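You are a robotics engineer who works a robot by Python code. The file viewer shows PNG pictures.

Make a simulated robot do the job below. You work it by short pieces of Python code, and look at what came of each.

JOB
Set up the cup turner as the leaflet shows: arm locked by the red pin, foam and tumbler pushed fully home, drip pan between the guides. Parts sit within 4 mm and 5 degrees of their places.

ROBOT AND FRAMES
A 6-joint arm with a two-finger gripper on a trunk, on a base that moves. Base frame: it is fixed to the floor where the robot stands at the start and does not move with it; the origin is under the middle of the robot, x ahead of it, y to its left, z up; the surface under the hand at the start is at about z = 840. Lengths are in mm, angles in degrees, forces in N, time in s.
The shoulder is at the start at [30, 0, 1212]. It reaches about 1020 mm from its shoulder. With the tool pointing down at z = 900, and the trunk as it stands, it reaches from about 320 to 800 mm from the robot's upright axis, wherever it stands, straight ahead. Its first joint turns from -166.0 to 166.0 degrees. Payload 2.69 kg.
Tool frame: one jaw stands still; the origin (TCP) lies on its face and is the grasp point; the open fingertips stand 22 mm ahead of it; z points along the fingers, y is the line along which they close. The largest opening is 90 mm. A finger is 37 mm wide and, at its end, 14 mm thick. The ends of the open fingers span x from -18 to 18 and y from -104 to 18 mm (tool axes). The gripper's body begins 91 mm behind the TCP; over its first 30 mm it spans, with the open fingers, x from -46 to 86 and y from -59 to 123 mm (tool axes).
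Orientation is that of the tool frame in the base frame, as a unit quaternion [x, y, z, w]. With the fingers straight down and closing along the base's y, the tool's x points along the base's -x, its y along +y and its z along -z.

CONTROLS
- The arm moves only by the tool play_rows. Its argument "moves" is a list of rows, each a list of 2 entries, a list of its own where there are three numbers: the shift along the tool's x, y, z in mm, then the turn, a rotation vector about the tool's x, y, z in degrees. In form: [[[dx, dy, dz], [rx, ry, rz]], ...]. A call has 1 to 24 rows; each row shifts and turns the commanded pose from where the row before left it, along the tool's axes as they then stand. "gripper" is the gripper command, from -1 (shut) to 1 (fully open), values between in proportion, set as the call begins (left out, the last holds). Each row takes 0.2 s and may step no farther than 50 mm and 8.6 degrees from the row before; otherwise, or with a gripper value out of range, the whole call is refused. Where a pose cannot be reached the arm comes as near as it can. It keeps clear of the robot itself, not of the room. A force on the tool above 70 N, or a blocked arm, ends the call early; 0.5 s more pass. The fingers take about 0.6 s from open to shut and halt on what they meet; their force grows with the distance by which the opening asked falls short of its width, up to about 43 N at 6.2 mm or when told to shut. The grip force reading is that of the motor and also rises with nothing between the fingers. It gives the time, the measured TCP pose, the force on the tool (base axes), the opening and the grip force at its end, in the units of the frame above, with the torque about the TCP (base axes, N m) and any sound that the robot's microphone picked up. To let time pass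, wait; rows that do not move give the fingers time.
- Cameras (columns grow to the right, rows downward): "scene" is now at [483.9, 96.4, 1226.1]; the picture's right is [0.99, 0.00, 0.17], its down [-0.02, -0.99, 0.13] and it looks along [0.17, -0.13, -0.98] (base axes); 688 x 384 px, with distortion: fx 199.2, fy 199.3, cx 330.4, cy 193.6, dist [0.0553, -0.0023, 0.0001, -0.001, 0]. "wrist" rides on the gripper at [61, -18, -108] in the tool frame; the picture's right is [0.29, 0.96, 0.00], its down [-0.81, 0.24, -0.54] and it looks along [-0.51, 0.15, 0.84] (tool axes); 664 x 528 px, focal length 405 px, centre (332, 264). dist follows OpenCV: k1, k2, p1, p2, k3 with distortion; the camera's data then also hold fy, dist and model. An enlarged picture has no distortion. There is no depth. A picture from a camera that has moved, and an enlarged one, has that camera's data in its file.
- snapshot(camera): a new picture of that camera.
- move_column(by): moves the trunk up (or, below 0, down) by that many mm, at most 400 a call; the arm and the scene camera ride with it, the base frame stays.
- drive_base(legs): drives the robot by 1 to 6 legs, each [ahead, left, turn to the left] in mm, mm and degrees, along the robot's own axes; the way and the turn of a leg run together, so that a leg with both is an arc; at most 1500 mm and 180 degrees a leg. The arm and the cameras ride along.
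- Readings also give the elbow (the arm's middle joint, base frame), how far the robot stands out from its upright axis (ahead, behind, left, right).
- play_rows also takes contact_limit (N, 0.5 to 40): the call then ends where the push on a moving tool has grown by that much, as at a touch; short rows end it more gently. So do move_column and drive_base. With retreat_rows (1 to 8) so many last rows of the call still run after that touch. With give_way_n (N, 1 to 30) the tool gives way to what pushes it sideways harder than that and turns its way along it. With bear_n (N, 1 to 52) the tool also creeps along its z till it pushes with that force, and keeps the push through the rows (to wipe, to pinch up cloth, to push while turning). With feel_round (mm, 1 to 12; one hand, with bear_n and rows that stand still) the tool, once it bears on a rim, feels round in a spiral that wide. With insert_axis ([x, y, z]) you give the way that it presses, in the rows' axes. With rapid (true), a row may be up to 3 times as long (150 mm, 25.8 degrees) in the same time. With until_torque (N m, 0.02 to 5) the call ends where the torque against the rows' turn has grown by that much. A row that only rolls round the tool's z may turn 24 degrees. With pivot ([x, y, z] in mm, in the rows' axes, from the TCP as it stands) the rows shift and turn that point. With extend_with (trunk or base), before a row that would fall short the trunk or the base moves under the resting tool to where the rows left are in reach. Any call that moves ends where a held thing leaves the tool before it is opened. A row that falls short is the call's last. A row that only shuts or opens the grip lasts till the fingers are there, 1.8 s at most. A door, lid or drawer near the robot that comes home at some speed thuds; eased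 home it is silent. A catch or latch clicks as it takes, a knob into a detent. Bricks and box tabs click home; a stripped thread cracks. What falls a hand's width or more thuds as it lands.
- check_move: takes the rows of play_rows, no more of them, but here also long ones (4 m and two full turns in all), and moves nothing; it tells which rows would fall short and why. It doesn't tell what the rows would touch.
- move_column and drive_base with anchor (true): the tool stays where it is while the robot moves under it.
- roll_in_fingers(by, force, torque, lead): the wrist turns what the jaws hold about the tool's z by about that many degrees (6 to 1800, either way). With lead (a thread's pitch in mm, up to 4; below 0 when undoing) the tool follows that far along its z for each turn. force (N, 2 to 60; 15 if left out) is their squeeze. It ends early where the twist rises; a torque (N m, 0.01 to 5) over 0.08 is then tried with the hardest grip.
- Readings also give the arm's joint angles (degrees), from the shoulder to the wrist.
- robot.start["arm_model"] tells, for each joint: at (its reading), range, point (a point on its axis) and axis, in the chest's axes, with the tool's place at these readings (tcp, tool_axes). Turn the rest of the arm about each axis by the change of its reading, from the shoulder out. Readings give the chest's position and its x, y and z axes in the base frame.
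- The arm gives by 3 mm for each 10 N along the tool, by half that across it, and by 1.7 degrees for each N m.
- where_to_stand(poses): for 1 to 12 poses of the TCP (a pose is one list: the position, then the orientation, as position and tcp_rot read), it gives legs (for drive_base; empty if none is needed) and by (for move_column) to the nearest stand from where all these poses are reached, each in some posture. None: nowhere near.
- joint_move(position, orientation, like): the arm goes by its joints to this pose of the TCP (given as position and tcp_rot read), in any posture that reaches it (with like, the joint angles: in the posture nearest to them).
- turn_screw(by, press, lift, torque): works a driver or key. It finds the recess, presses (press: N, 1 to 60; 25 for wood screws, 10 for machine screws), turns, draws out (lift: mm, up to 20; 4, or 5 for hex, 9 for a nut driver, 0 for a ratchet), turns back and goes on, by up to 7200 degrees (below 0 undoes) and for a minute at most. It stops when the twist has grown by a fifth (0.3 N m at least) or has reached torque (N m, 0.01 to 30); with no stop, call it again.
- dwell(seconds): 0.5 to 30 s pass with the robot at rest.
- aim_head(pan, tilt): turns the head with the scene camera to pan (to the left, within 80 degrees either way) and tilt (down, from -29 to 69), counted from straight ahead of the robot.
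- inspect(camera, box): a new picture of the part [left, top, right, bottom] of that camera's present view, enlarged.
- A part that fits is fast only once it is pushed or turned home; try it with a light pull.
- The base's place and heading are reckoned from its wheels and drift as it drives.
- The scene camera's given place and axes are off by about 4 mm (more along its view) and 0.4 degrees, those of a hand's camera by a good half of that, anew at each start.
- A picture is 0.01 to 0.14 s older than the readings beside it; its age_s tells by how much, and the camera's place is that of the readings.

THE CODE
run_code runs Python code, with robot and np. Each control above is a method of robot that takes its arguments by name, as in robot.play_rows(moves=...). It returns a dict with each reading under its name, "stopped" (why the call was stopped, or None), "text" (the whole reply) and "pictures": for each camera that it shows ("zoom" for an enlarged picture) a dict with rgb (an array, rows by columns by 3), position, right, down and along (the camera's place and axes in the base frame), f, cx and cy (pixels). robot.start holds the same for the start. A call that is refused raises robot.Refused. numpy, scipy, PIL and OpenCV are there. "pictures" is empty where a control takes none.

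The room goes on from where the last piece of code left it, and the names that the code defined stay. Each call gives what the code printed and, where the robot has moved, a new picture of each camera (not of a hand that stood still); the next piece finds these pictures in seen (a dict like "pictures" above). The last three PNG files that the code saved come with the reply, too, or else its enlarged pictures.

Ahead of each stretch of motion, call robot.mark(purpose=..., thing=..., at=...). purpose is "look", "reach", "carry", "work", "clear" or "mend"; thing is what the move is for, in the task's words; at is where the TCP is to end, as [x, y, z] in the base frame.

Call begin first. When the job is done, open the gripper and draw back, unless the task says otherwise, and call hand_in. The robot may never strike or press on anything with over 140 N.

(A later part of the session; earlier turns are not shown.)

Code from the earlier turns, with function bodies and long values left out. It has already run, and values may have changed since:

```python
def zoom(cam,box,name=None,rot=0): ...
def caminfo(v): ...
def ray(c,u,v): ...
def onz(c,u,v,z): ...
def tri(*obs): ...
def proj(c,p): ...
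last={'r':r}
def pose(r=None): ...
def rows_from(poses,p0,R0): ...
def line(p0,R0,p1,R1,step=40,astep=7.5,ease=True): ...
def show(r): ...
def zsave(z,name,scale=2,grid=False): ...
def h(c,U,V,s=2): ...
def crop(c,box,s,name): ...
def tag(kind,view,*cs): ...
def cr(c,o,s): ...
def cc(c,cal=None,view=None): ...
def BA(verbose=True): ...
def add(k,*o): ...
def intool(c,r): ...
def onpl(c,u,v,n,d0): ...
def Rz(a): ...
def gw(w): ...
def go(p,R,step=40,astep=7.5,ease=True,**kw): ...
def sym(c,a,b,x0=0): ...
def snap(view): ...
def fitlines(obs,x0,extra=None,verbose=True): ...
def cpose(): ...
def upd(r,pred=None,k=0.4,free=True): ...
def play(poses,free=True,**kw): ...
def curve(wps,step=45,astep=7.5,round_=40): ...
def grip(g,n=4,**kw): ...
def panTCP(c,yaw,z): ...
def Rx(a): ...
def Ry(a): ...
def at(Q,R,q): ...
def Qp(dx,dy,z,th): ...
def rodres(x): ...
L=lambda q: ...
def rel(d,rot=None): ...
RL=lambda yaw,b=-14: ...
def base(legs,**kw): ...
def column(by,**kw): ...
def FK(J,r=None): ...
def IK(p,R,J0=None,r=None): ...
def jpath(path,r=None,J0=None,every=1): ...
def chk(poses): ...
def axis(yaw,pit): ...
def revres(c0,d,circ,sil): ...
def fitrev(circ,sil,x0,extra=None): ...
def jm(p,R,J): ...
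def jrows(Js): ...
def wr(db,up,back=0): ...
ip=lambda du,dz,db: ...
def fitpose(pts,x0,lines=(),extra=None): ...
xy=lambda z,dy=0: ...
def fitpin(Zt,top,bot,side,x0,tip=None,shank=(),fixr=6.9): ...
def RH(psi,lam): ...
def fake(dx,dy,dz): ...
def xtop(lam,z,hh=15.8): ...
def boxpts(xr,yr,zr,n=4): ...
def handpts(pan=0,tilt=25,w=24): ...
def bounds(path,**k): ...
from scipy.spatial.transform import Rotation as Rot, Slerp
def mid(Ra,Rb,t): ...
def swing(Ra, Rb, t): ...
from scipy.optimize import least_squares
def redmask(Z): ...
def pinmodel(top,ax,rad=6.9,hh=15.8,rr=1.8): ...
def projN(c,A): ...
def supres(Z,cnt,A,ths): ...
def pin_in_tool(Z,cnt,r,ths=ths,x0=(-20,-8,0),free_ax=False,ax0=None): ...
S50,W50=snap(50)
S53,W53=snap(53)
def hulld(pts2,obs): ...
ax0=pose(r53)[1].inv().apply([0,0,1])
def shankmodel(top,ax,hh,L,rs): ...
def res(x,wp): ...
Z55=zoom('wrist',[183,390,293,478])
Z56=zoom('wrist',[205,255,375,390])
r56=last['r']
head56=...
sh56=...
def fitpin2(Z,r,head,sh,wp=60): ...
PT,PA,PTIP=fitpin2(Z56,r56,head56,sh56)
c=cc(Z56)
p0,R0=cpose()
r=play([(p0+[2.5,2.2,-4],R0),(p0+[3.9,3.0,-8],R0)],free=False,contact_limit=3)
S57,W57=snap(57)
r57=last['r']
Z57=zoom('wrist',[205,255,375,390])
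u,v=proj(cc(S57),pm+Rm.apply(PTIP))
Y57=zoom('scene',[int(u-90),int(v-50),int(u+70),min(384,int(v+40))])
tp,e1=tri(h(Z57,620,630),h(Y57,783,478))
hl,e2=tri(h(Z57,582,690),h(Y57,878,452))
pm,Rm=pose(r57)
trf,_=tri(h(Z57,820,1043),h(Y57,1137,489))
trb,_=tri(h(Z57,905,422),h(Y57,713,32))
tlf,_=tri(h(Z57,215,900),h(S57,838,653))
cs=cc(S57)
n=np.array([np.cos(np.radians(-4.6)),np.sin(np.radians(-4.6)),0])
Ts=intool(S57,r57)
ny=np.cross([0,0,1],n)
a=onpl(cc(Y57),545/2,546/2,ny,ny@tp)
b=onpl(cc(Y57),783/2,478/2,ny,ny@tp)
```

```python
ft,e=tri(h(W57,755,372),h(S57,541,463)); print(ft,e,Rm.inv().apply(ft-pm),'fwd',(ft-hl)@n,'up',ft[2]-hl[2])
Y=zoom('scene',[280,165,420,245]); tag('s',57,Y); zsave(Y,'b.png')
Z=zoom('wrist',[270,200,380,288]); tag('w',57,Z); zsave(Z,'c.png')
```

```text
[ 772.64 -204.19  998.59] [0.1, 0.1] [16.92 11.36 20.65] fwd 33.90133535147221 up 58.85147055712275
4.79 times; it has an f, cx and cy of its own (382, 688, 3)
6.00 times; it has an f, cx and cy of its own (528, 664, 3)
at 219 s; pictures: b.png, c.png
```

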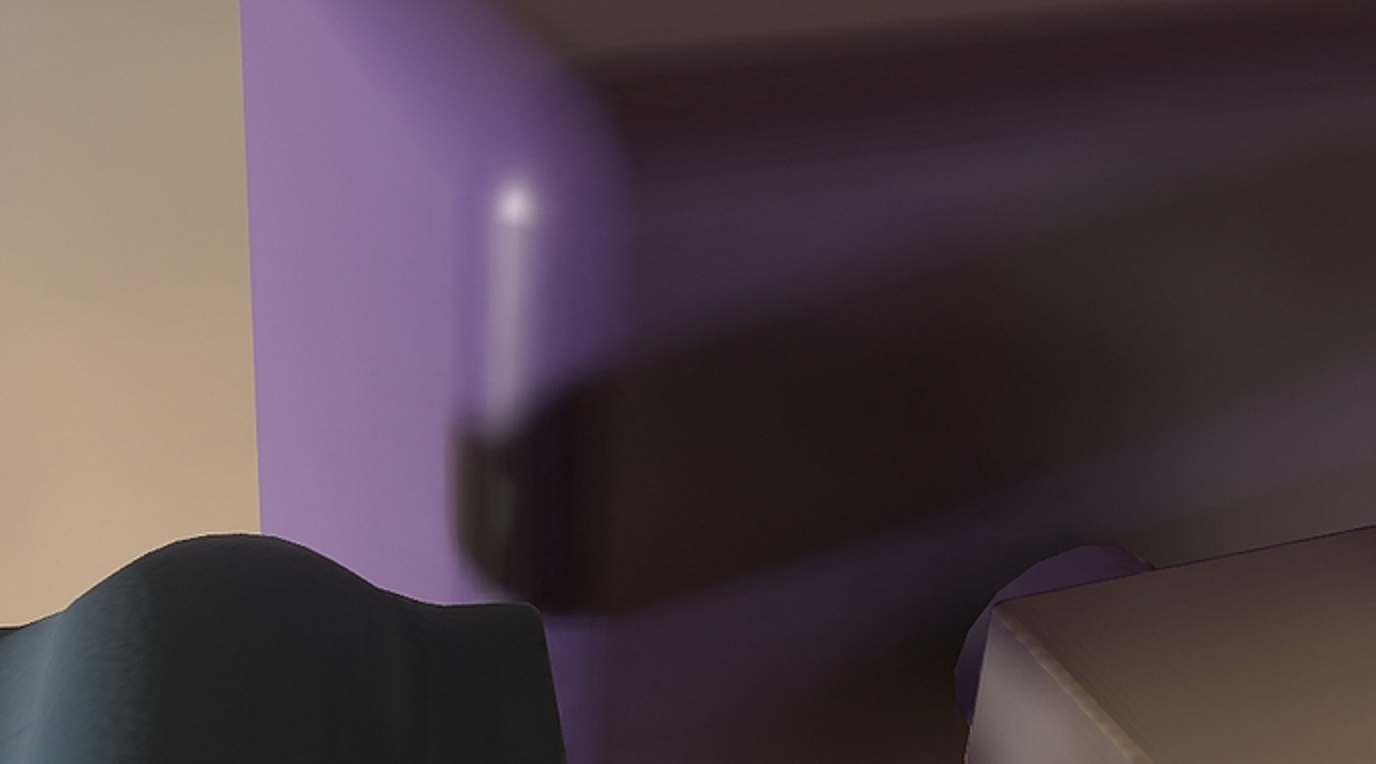

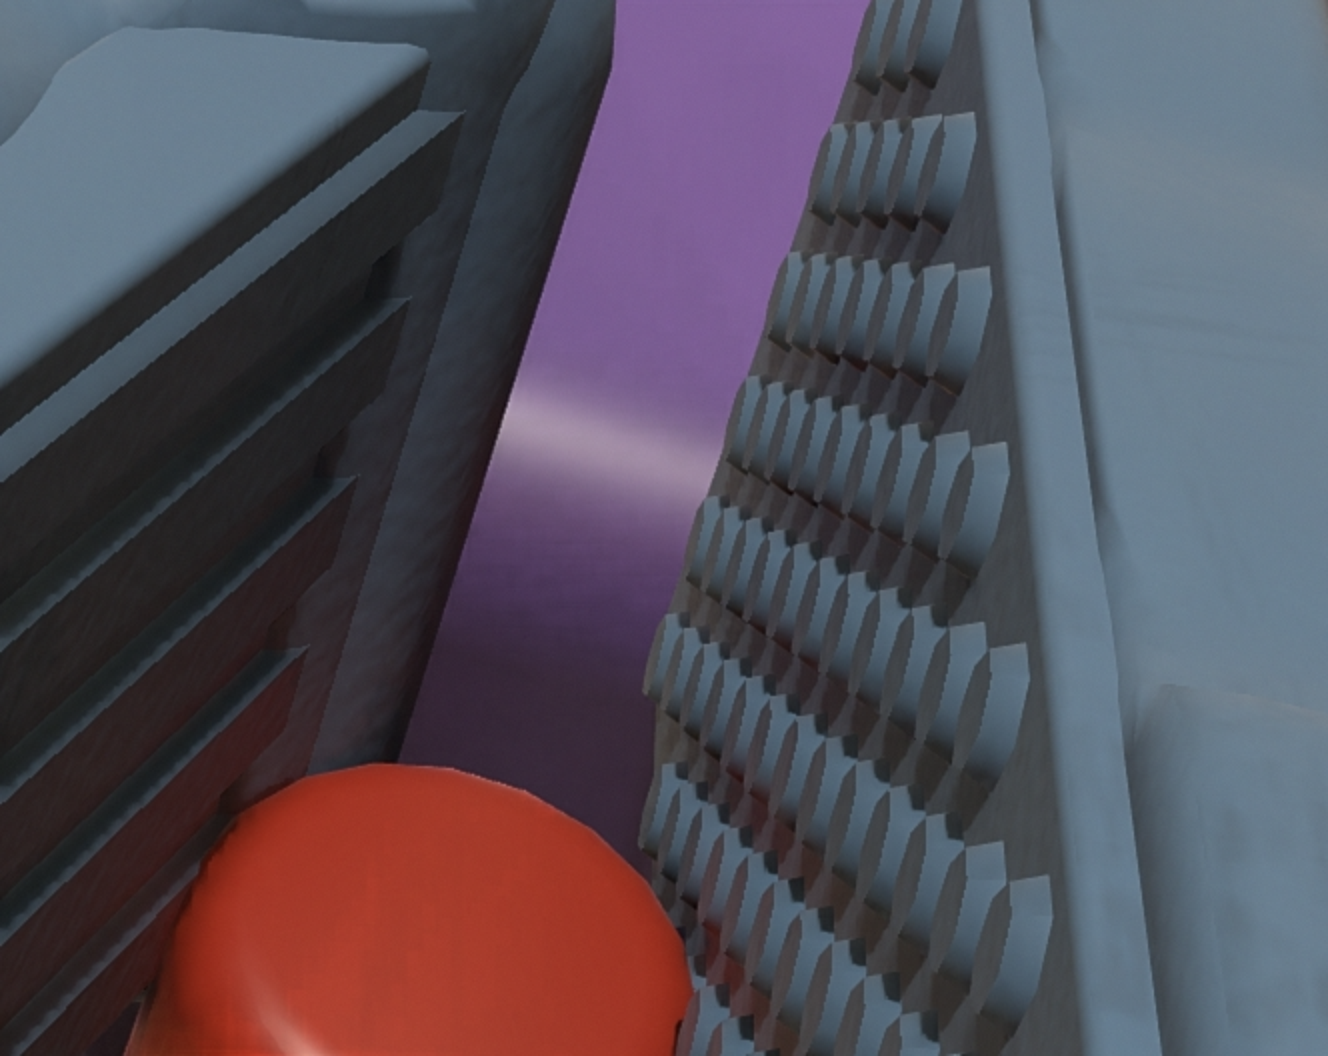

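```python
robot.mark(purpose='work',thing='red pin',at=[749,-191,969])
p0,R0=cpose(); qt=np.array([-41.2,-5.9,2.2]); Q=p0+R0.apply(qt)
tilt=lambda a: Rot.from_rotvec(-ny*np.radians(a))*R0
print(tilt(2).apply([0,0,1]),R0.apply([0,0,1]))
path=[at(Q+[0.45,0.5,-3],tilt(1),qt),at(Q+[0.45,0.5,-6],tilt(2),qt)]+[at(Q+[0.45+0.025*k*2,0.5,-6-2*k],tilt(2),qt) for k in range(1,7)]
r=play(path,free=False,contact_limit=4)
S58,W58=snap(58); r58=last['r']
Z58=zoom('wrist',[205,255,375,390]); tag('w',58,Z58); zsave(Z58,'c.png')
Y58=zoom('scene',[280,200,480,312]); tag('s',58,Y58); zsave(Y58,'b.png')
```

```text
[ 0.98 -0.05 -0.21] [ 0.97 -0.05 -0.24]
stop None | t 220.9 pos [748.7, -191.1, 969.9] q [0.777, -0.014, 0.629, 0.022] F [-0.5, -1.1, 0.4] M [-0.03, 0.02, 0.02] w 7.6 gf 42.6 
   J [-22.0, 69.0, 0.0, 103.2, -155.4, 71.0, -4.2] trunk [-348.0, 192.0] base [31.1, -350.3, -1.2]
   >> joints allow a turn about the tool's z of: [170.0, -160.0]
3.91 times; it has an f, cx and cy of its own (528, 664, 3)
3.48 times; it has an f, cx and cy of its own (382, 688, 3)
at 221 s; pictures: scene, wrist, c.png, b.png
```

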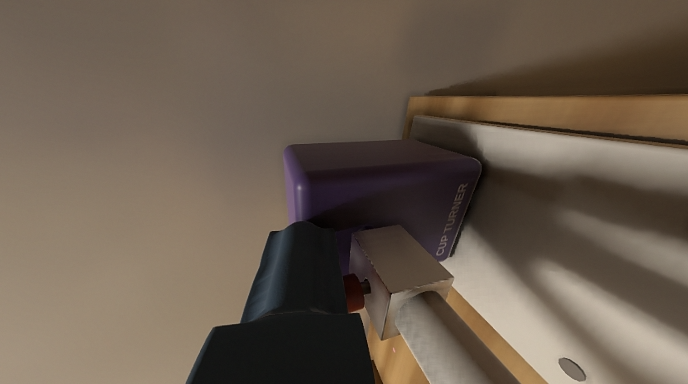

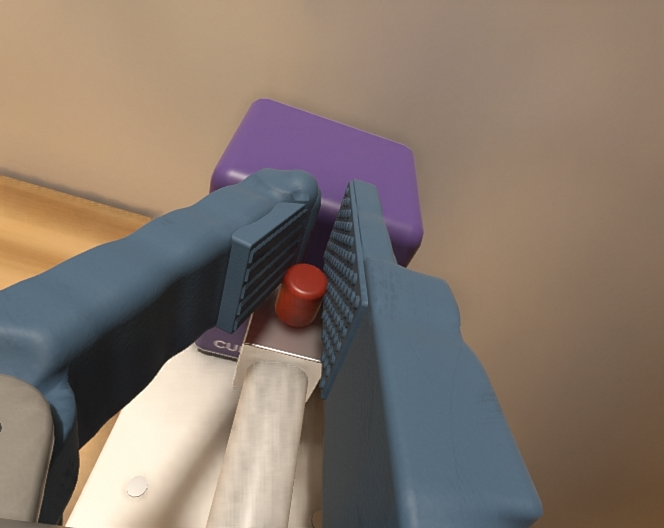

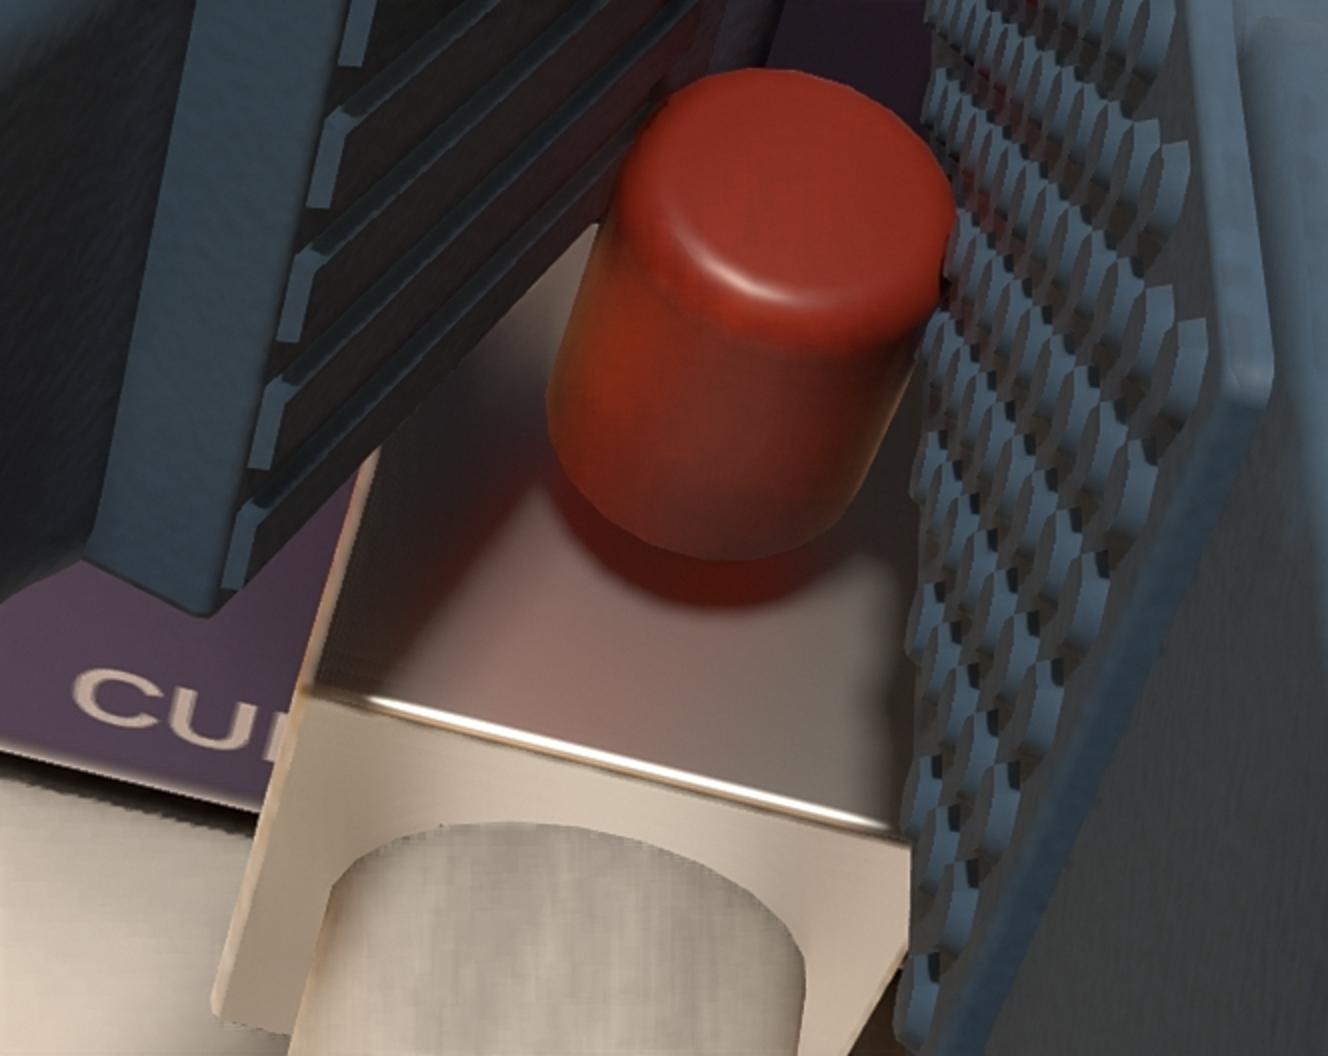

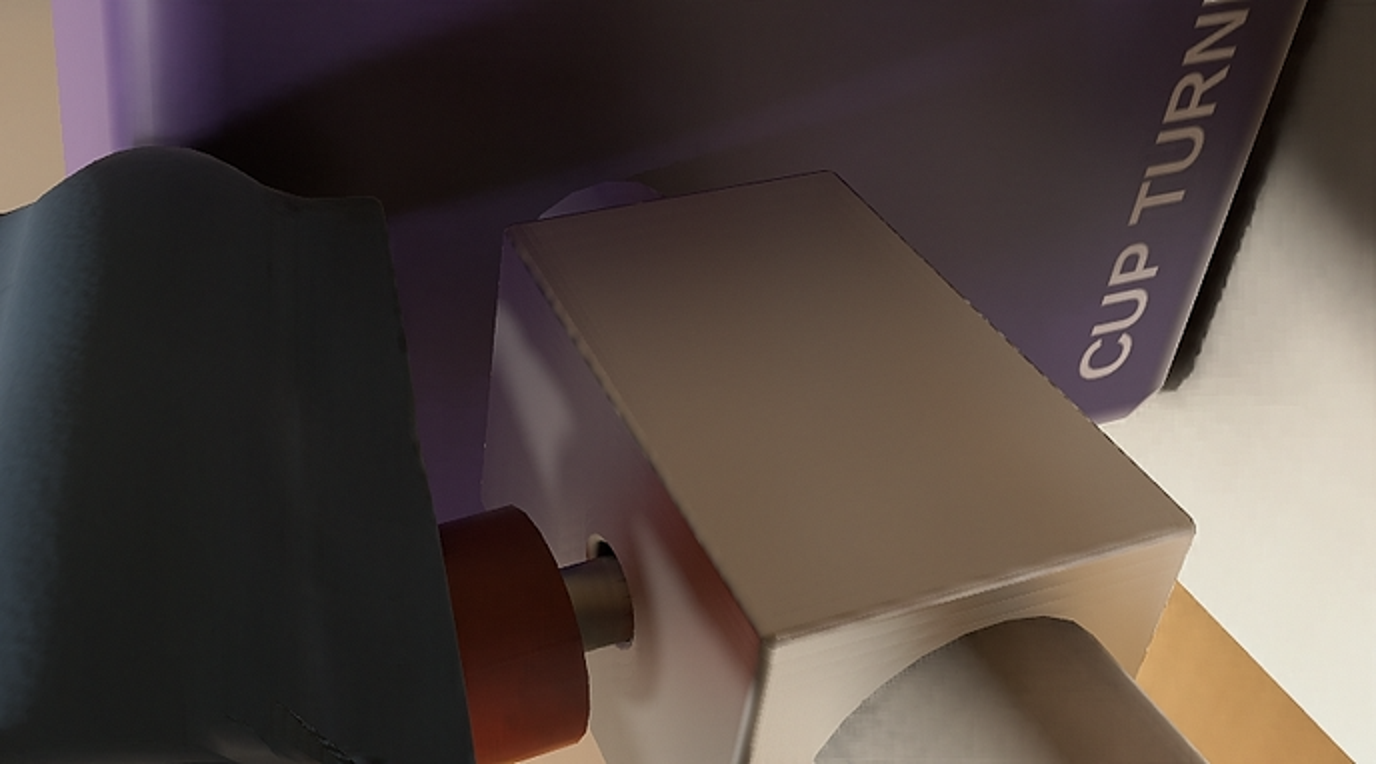

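```python
p0,R0=cpose()
path=[(p0+[0,0,-1.5*k],R0) for k in range(1,7)]
r=play(path,free=False,contact_limit=7)
S59,W59=snap(59); r59=last['r']; print(r['text'])
Z59=zoom('wrist',[205,255,375,390]); tag('w',59,Z59); zsave(Z59,'c.png')
Y59=zoom('scene',[280,200,480,312]); tag('s',59,Y59); zsave(Y59,'b.png')
```

```text
stop stopped in row 6: the force on the tool changed by as much as was asked; the commanded pose now lies on the row's line, as far along as the tool got | t 222.8 pos [749.7, -191.2, 965.3] q [0.777, -0.015, 0.629, 0.023] F [0.4, -0.4, 3.3] M [0.01, 0.0, -0.01] w 7.6 gf 43.4 
   J [-22.0, 69.7, 0.0, 102.7, -155.4, 71.2, -4.1] trunk [-348.0, 192.0] base [31.1, -350.2, -1.2]
   >> joints allow a turn about the tool's z of: [170.0, -160.0]
   >> stopped in row 6: the force on the tool changed by as much as was asked; the commanded pose now lies on the row's line, as far along as the tool got
clock: 222.8
position: [749.7, -191.2, 965.3]
tcp_rot: [0.777, -0.015, 0.629, 0.023]
wrist_force: [0.4, -0.4, 3.3]
moment: [0.01, 0.0, -0.01]
gripper_width: 7.6
grasp_force: 43.4
joint angles: [-22.0, 69.7, 0.0, 102.7, -155.4, 71.2, -4.1]
elbow: [430.7, -210.7, 1382.2]
joints allow a turn about the tool's z of: [170.0, -160.0]
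trunk travel left (down, up): [-348.0, 192.0]
robot x, y, heading: [31.1, -350.2, -1.2]
stands out: [739.0, 270.0, 270.0, 270.0]
chest position: [34.4, -347.5, 1278.7]
chest axes: [[0.9997, -0.0235, -0.0032], [0.0235, 0.9997, -0.001], [0.0033, 0.001, 1.0]]
head pan, tilt: [-4.9, 25.0]
stopped in row 6: the force on the tool changed by as much as was asked; the commanded pose now lies on the row's line, as far along as the tool got
3.91 times; it has an f, cx and cy of its own (528, 664, 3)
3.48 times; it has an f, cx and cy of its own (382, 688, 3)
at 223 s; pictures: scene, wrist, c.png, b.png
```

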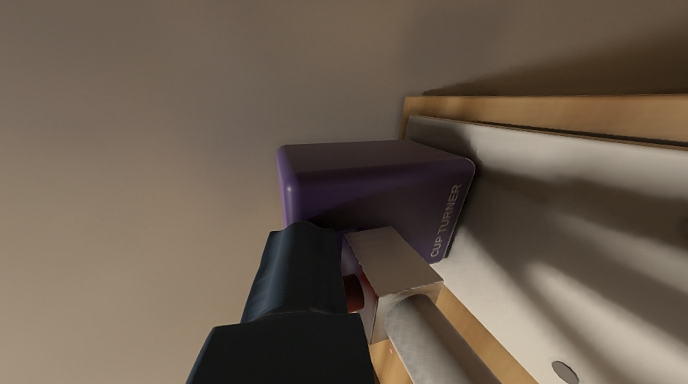

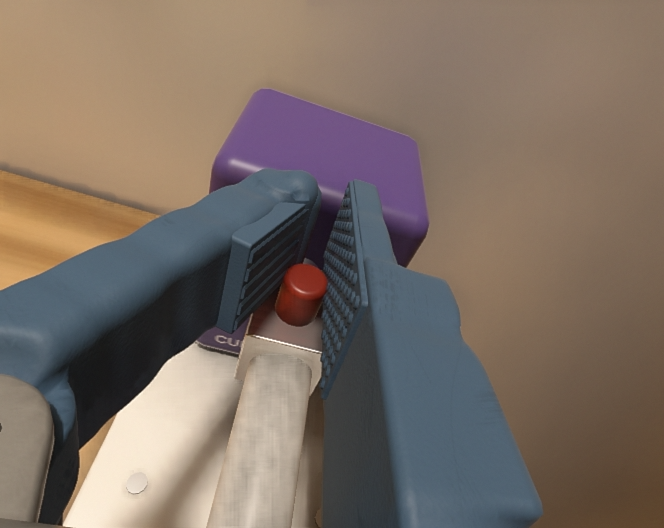

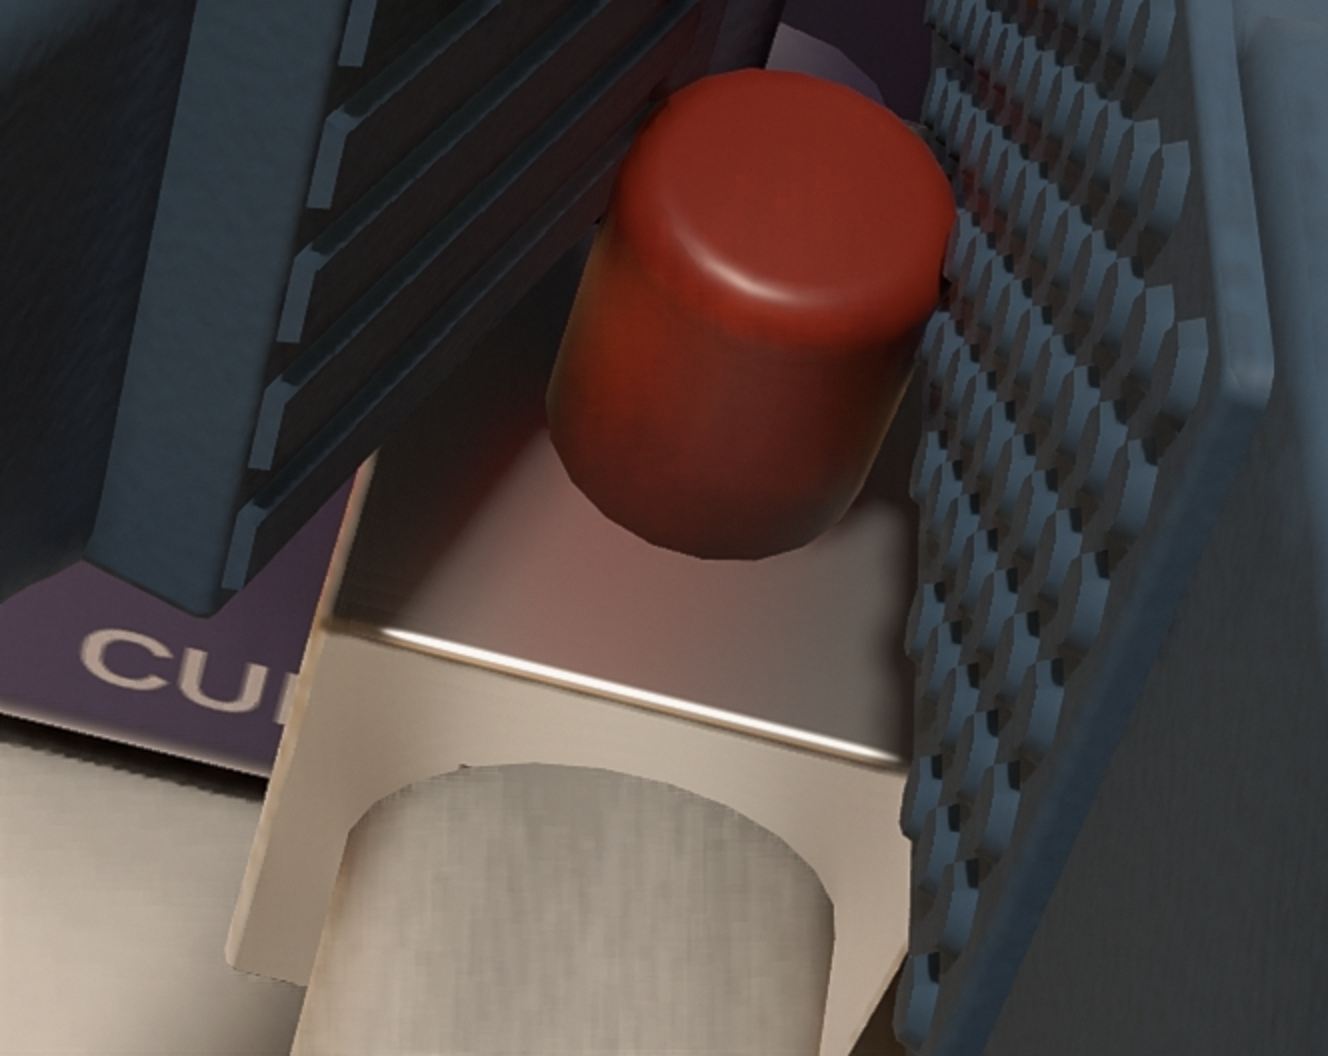

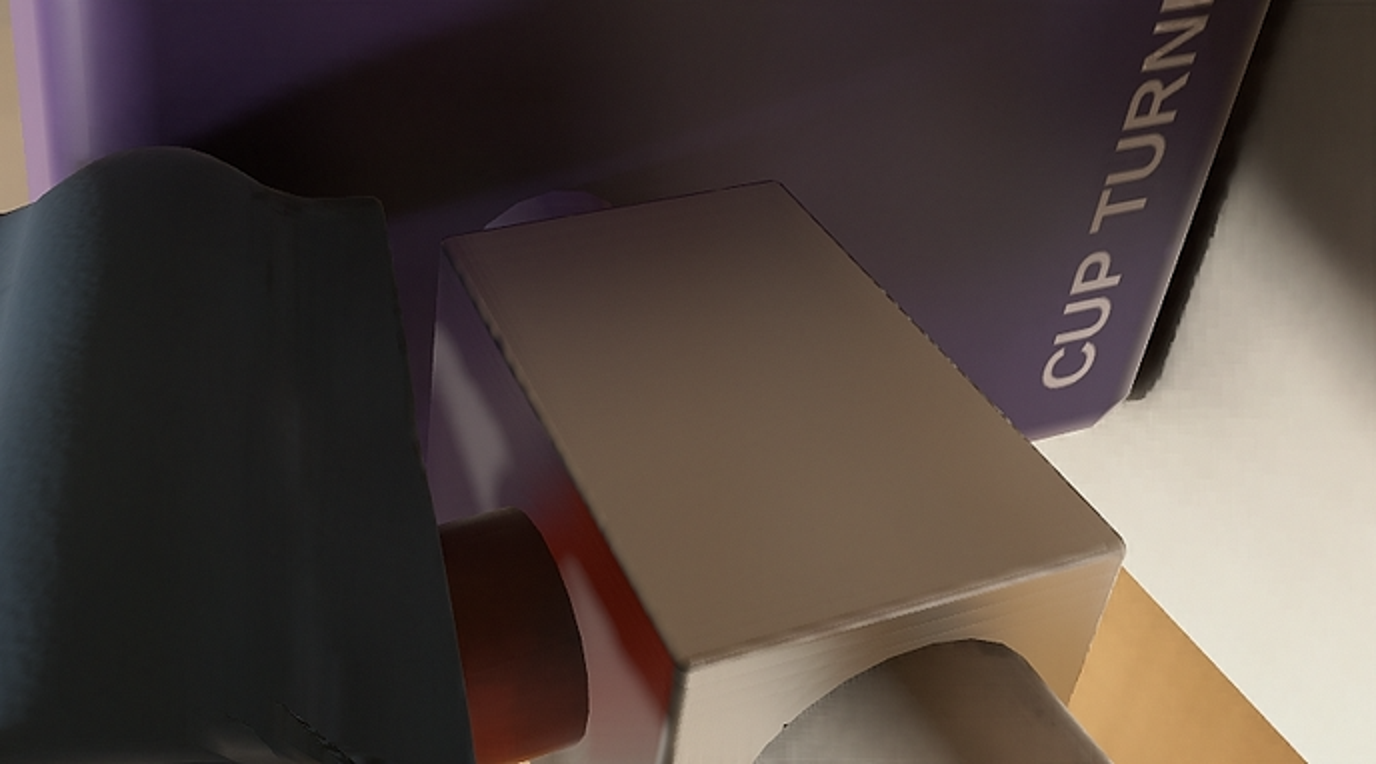

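```python
robot.mark(purpose='clear',thing='red pin',at=[715,-200,1010])
p0,R0=cpose()
r=play([(p0+[0,0,0.3],R0),(p0+[0,0,0.3],R0),(p0+[-0.5,-1,0.5],R0),(p0+[-3,-3,4],R0),(p0+[-9,-3.5,14],R0),(p0+[-18,-5,28],R0),(p0+[-30,-8,45],R0)],free=False,gripper=gw(20))
S60,W60=snap(60); r60=last['r']
pm,Rm=pose(r60); u,v=proj(cc(W60),hl+[0,0,8]); 
Z60=zoom('wrist',[int(u-60),int(v-48),int(u+60),int(v+48)]); tag('w',60,Z60); zsave(Z60,'c.png')
u,v=proj(cc(S60),hl+[0,0,5]); 
Y60=zoom('scene',[int(u-57),int(v-32),int(u+57),int(v+32)]); tag('s',60,Y60); zsave(Y60,'b.png')
```

```text
stop None | t 225.0 pos [721.0, -199.0, 1008.8] q [0.778, -0.014, 0.628, 0.022] F [0.9, -0.1, -0.3] M [-0.02, 0.0, -0.02] w 19.5 gf 0.2 
   J [-22.2, 62.6, 0.0, 112.0, -155.5, 73.1, -3.2] trunk [-348.0, 192.0] base [31.1, -350.2, -1.2]
   >> joints allow a turn about the tool's z of: [170.0, -160.0]
5.50 times; it has an f, cx and cy of its own (528, 664, 3)
6.02 times; it has an f, cx and cy of its own (382, 688, 3)
at 225 s; pictures: scene, wrist, c.png, b.png
```

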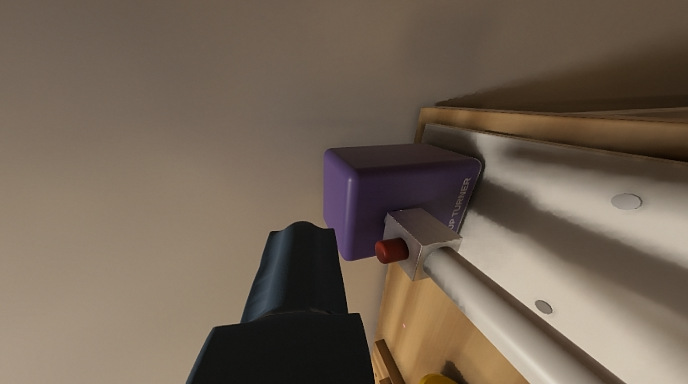

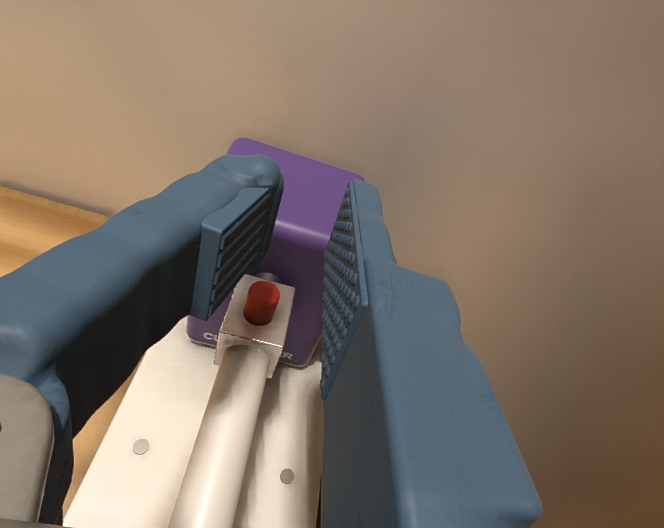

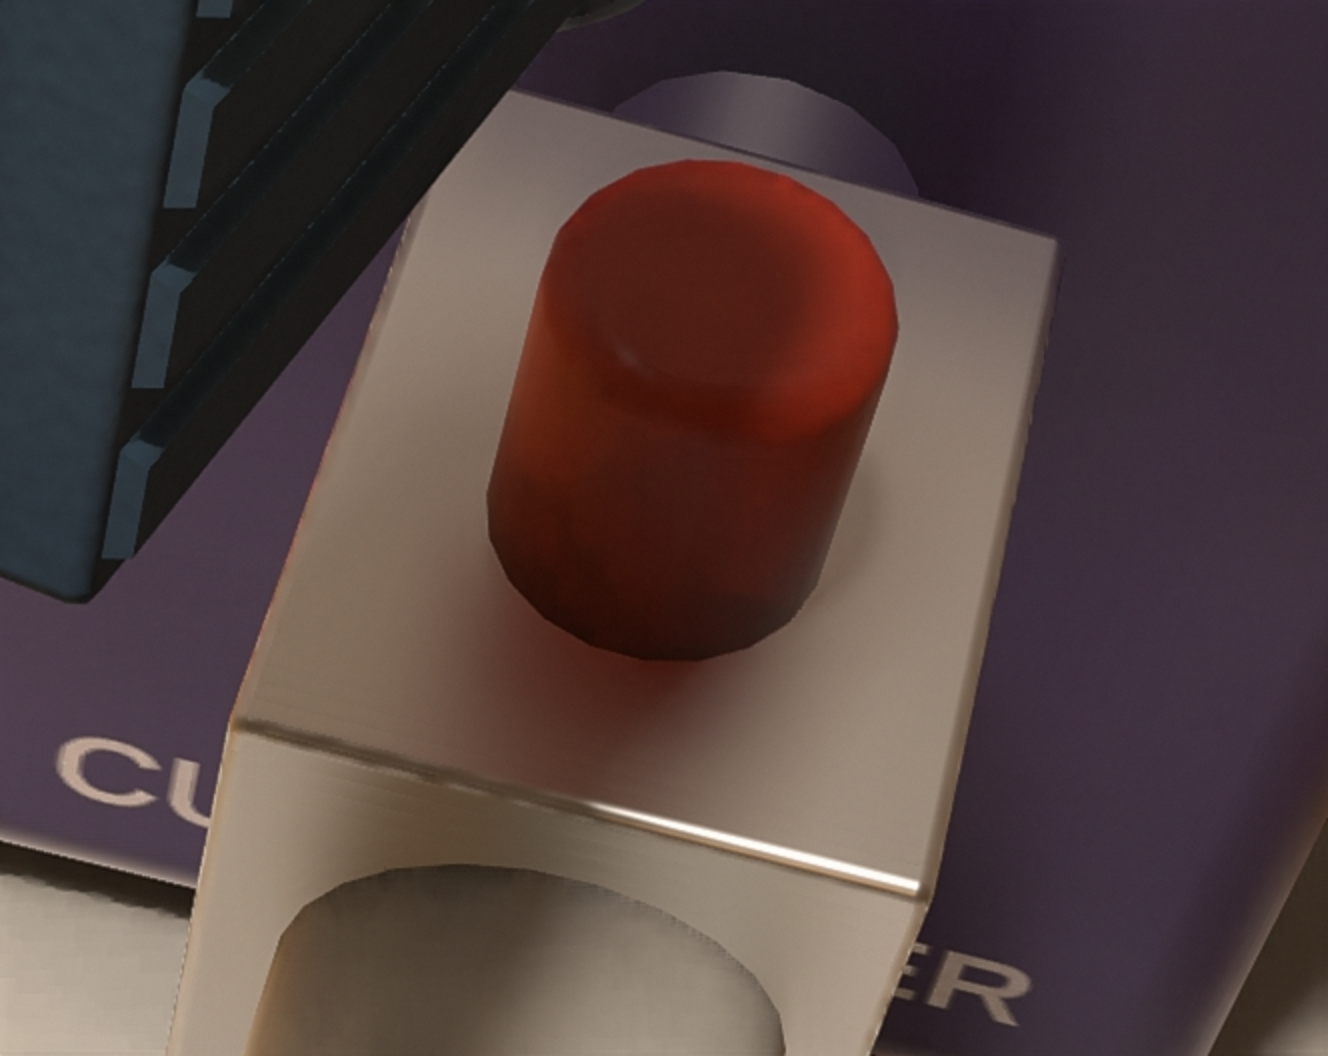

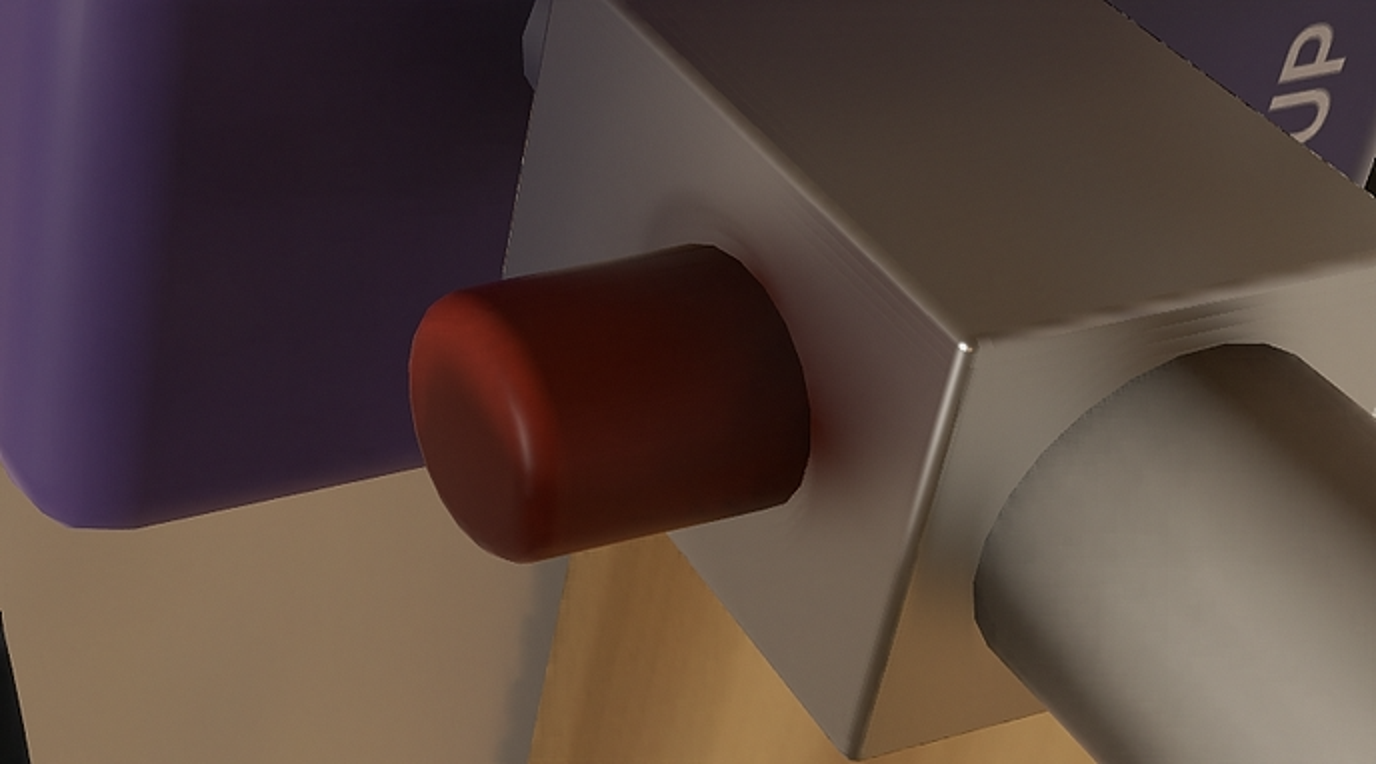

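```python
c=cc(Z60); z=942.
a=onz(c,231/2,728/2,z); b=onz(c,928/2,900/2,z); e=(b-a)/np.linalg.norm(b-a); nn=np.cross([0,0,1],e)
B=np.array([onz(c,U/2,V/2,z) for U,V in [(487,500),(490,540),(510,580),(545,618),(590,645),(645,659),(700,660),(750,648),(795,620),(818,585)]])
f=least_squares(lambda x:np.hypot(B[:,0]-x[0],B[:,1]-x[1])-x[2],[744,-186,7]); cen=np.r_[f.x[:2],z]
print('width',np.linalg.norm(b-a),'head base r',f.x[2],'from front',(cen-a)@nn,'from left',(cen-a)@e)
c=cc(Z56); a=onz(c,163/2,882/2,z); b=onz(c,738/2,1013/2,z); e=(b-a)/np.linalg.norm(b-a); nn=np.cross([0,0,1],e); cen=onz(c,258,340,z); print('hole',np.linalg.norm(b-a),(cen-a)@nn,(cen-a)@e)
# foam as seen in view 53 (that frame), and screws there and now
for cN,obs in ((W53,{'scrL':(927,198),'scrR':(916,144)}),(W60,{'scrL':(282,893),'scrR':(574,953)})):
    print({k:onz(cc(cN),U/2,V/2,851).round(1) for k,(U,V) in obs.items()})
print('foam bore',tri(h(W53,1018,408),h(S53,1290,203)),tri(h(W50,1037,282),h(S50,1078,272)))
J0=np.array(last['r']['joint angles'] if 'joint angles' in last['r'] else last['r']['joint_angles'])
pA=np.array([700,-290,1185.]); RA=RL(-95,0)
JA,e=IK(pA,RA,[-6,50,0,70,0,60,100]); print(JA,e)
pB=np.array([700,-225,1150.]); RB=RH(-10,72); JB,e=IK(pB,RB,J0); print(JB,e)
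H=handpts(pan=-5,tilt=25,w=90)
for t in np.linspace(0,1,11):
    o=FK(JB+(JA-JB)*t); p,R=o[0],o[1]
    A=np.vstack([p+R.apply(v) for v in H.values()]); print(round(t,1),p.round(),R.apply([0,0,1]).round(2),A.min(0).round(),A.max(0).round())
```

```text
width 27.623978300087852 head base r 7.09504811359016 from front 14.803538500266264 from left 13.632851025941784
hole 27.620362321067603 14.876809479427427 13.85547302371785
{'scrL': array([ 704. , -139.2,  851. ]), 'scrR': array([ 698.7, -217.6,  851. ])}
{'scrL': array([ 713.3, -143.1,  851. ]), 'scrR': array([ 706.7, -222.8,  851. ])}
foam bore (array([715.61,  81.57, 868.08]), [5.5, 5.5]) (array([716.13,  80.84, 869.17]), [5.2, 5.2])
[ -6.53  40.1    0.    77.82   0.06  62.02 100.16] 1.5577084677089603e-05
[ -22.69   39.65    0.    121.74 -143.65   56.54  -11.39] 4.454956039009824e-05
0.0 [ 700. -225. 1150.] [ 0.94 -0.17 -0.31] [ 455. -330. 1120.] [ 744. -111. 1275.]
0.1 [ 715. -278. 1166.] [ 0.88 -0.38 -0.29] [ 478. -368. 1104.] [ 785. -121. 1299.]
0.2 [ 717. -325. 1176.] [ 0.77 -0.55 -0.31] [ 493. -380. 1091.] [ 802. -132. 1320.]
0.3 [ 710. -363. 1180.] [ 0.63 -0.69 -0.37] [ 498. -394. 1088.] [ 798. -158. 1337.]
0.4 [ 697. -389. 1177.] [ 0.47 -0.76 -0.45] [ 521. -441. 1095.] [ 770. -169. 1347.]
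0.5 [ 683. -401. 1171.] [ 0.31 -0.77 -0.56] [ 557. -481. 1111.] [ 725. -175. 1355.]
0.6 [ 672. -399. 1163.] [ 0.17 -0.71 -0.68] [ 557. -490. 1118.] [ 732. -183. 1378.]
0.7 [ 666. -385. 1157.] [ 0.06 -0.59 -0.8 ] [ 561. -479. 1126.] [ 767. -173. 1393.]
0.8 [ 669. -359. 1157.] [-0.01 -0.43 -0.9 ] [ 573. -439. 1126.] [ 793. -184. 1403.]
0.9 [ 680. -326. 1165.] [-0.03 -0.22 -0.97] [ 573. -375. 1138.] [ 810. -212. 1412.]
1.0 [ 700. -290. 1185.] [-0. -0. -1.] [ 593. -352. 1162.] [ 818. -200. 1423.]
at 225 s; pictures: none, as the robot has not moved
```

```python
robot.mark(purpose='reach',thing='foam',at=[754,37,876])
path=curve([(pB,RB)])
if chk(path): r=play(path,gripper=1)
r=jm(pA,RA,JA)
r=base([[38,340,0]])
S61,W61=snap(61); zsave(S61,'a.png'); zsave(W61,'b.png'); r61=last['r']
```

```text
every row is in reach
stop None | t 226.4 pos [700.5, -224.8, 1148.8] q [0.806, -0.067, 0.585, 0.051] F [0.5, 0.0, -0.3] M [0.02, 0.02, -0.03] w 89.4 gf 0.0 
   J [-22.8, 39.4, 0.0, 122.1, -143.8, 56.8, -11.5] trunk [-348.0, 192.0] base [31.1, -350.3, -1.2]
   >> joints allow a turn about the tool's z of: [180.0, -160.0]
stop None | t 230.8 pos [698.8, -290.4, 1186.5] q [0.736, 0.677, 0.0, 0.0] F [-1.5, 0.0, -0.1] M [0.03, -0.01, 0.05] w 89.4 gf 0.1 
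   J [-6.6, 39.4, 0.0, 78.7, 0.0, 61.8, 100.1] trunk [-348.0, 192.0] base [31.1, -350.3, -1.2]
stop None | t 233.4 pos [745.5, 45.7, 1185.0] q [0.738, 0.675, -0.002, 0.001] F [-0.8, 0.8, 0.0] M [-0.02, 0.0, 0.01] w 89.4 gf 0.0 
   J [-6.7, 39.4, 0.0, 78.6, 0.0, 61.8, 100.2] trunk [-348.0, 192.0] base [74.8, -8.0, -2.0]
at 233 s; pictures: scene, wrist, a.png, b.png
```

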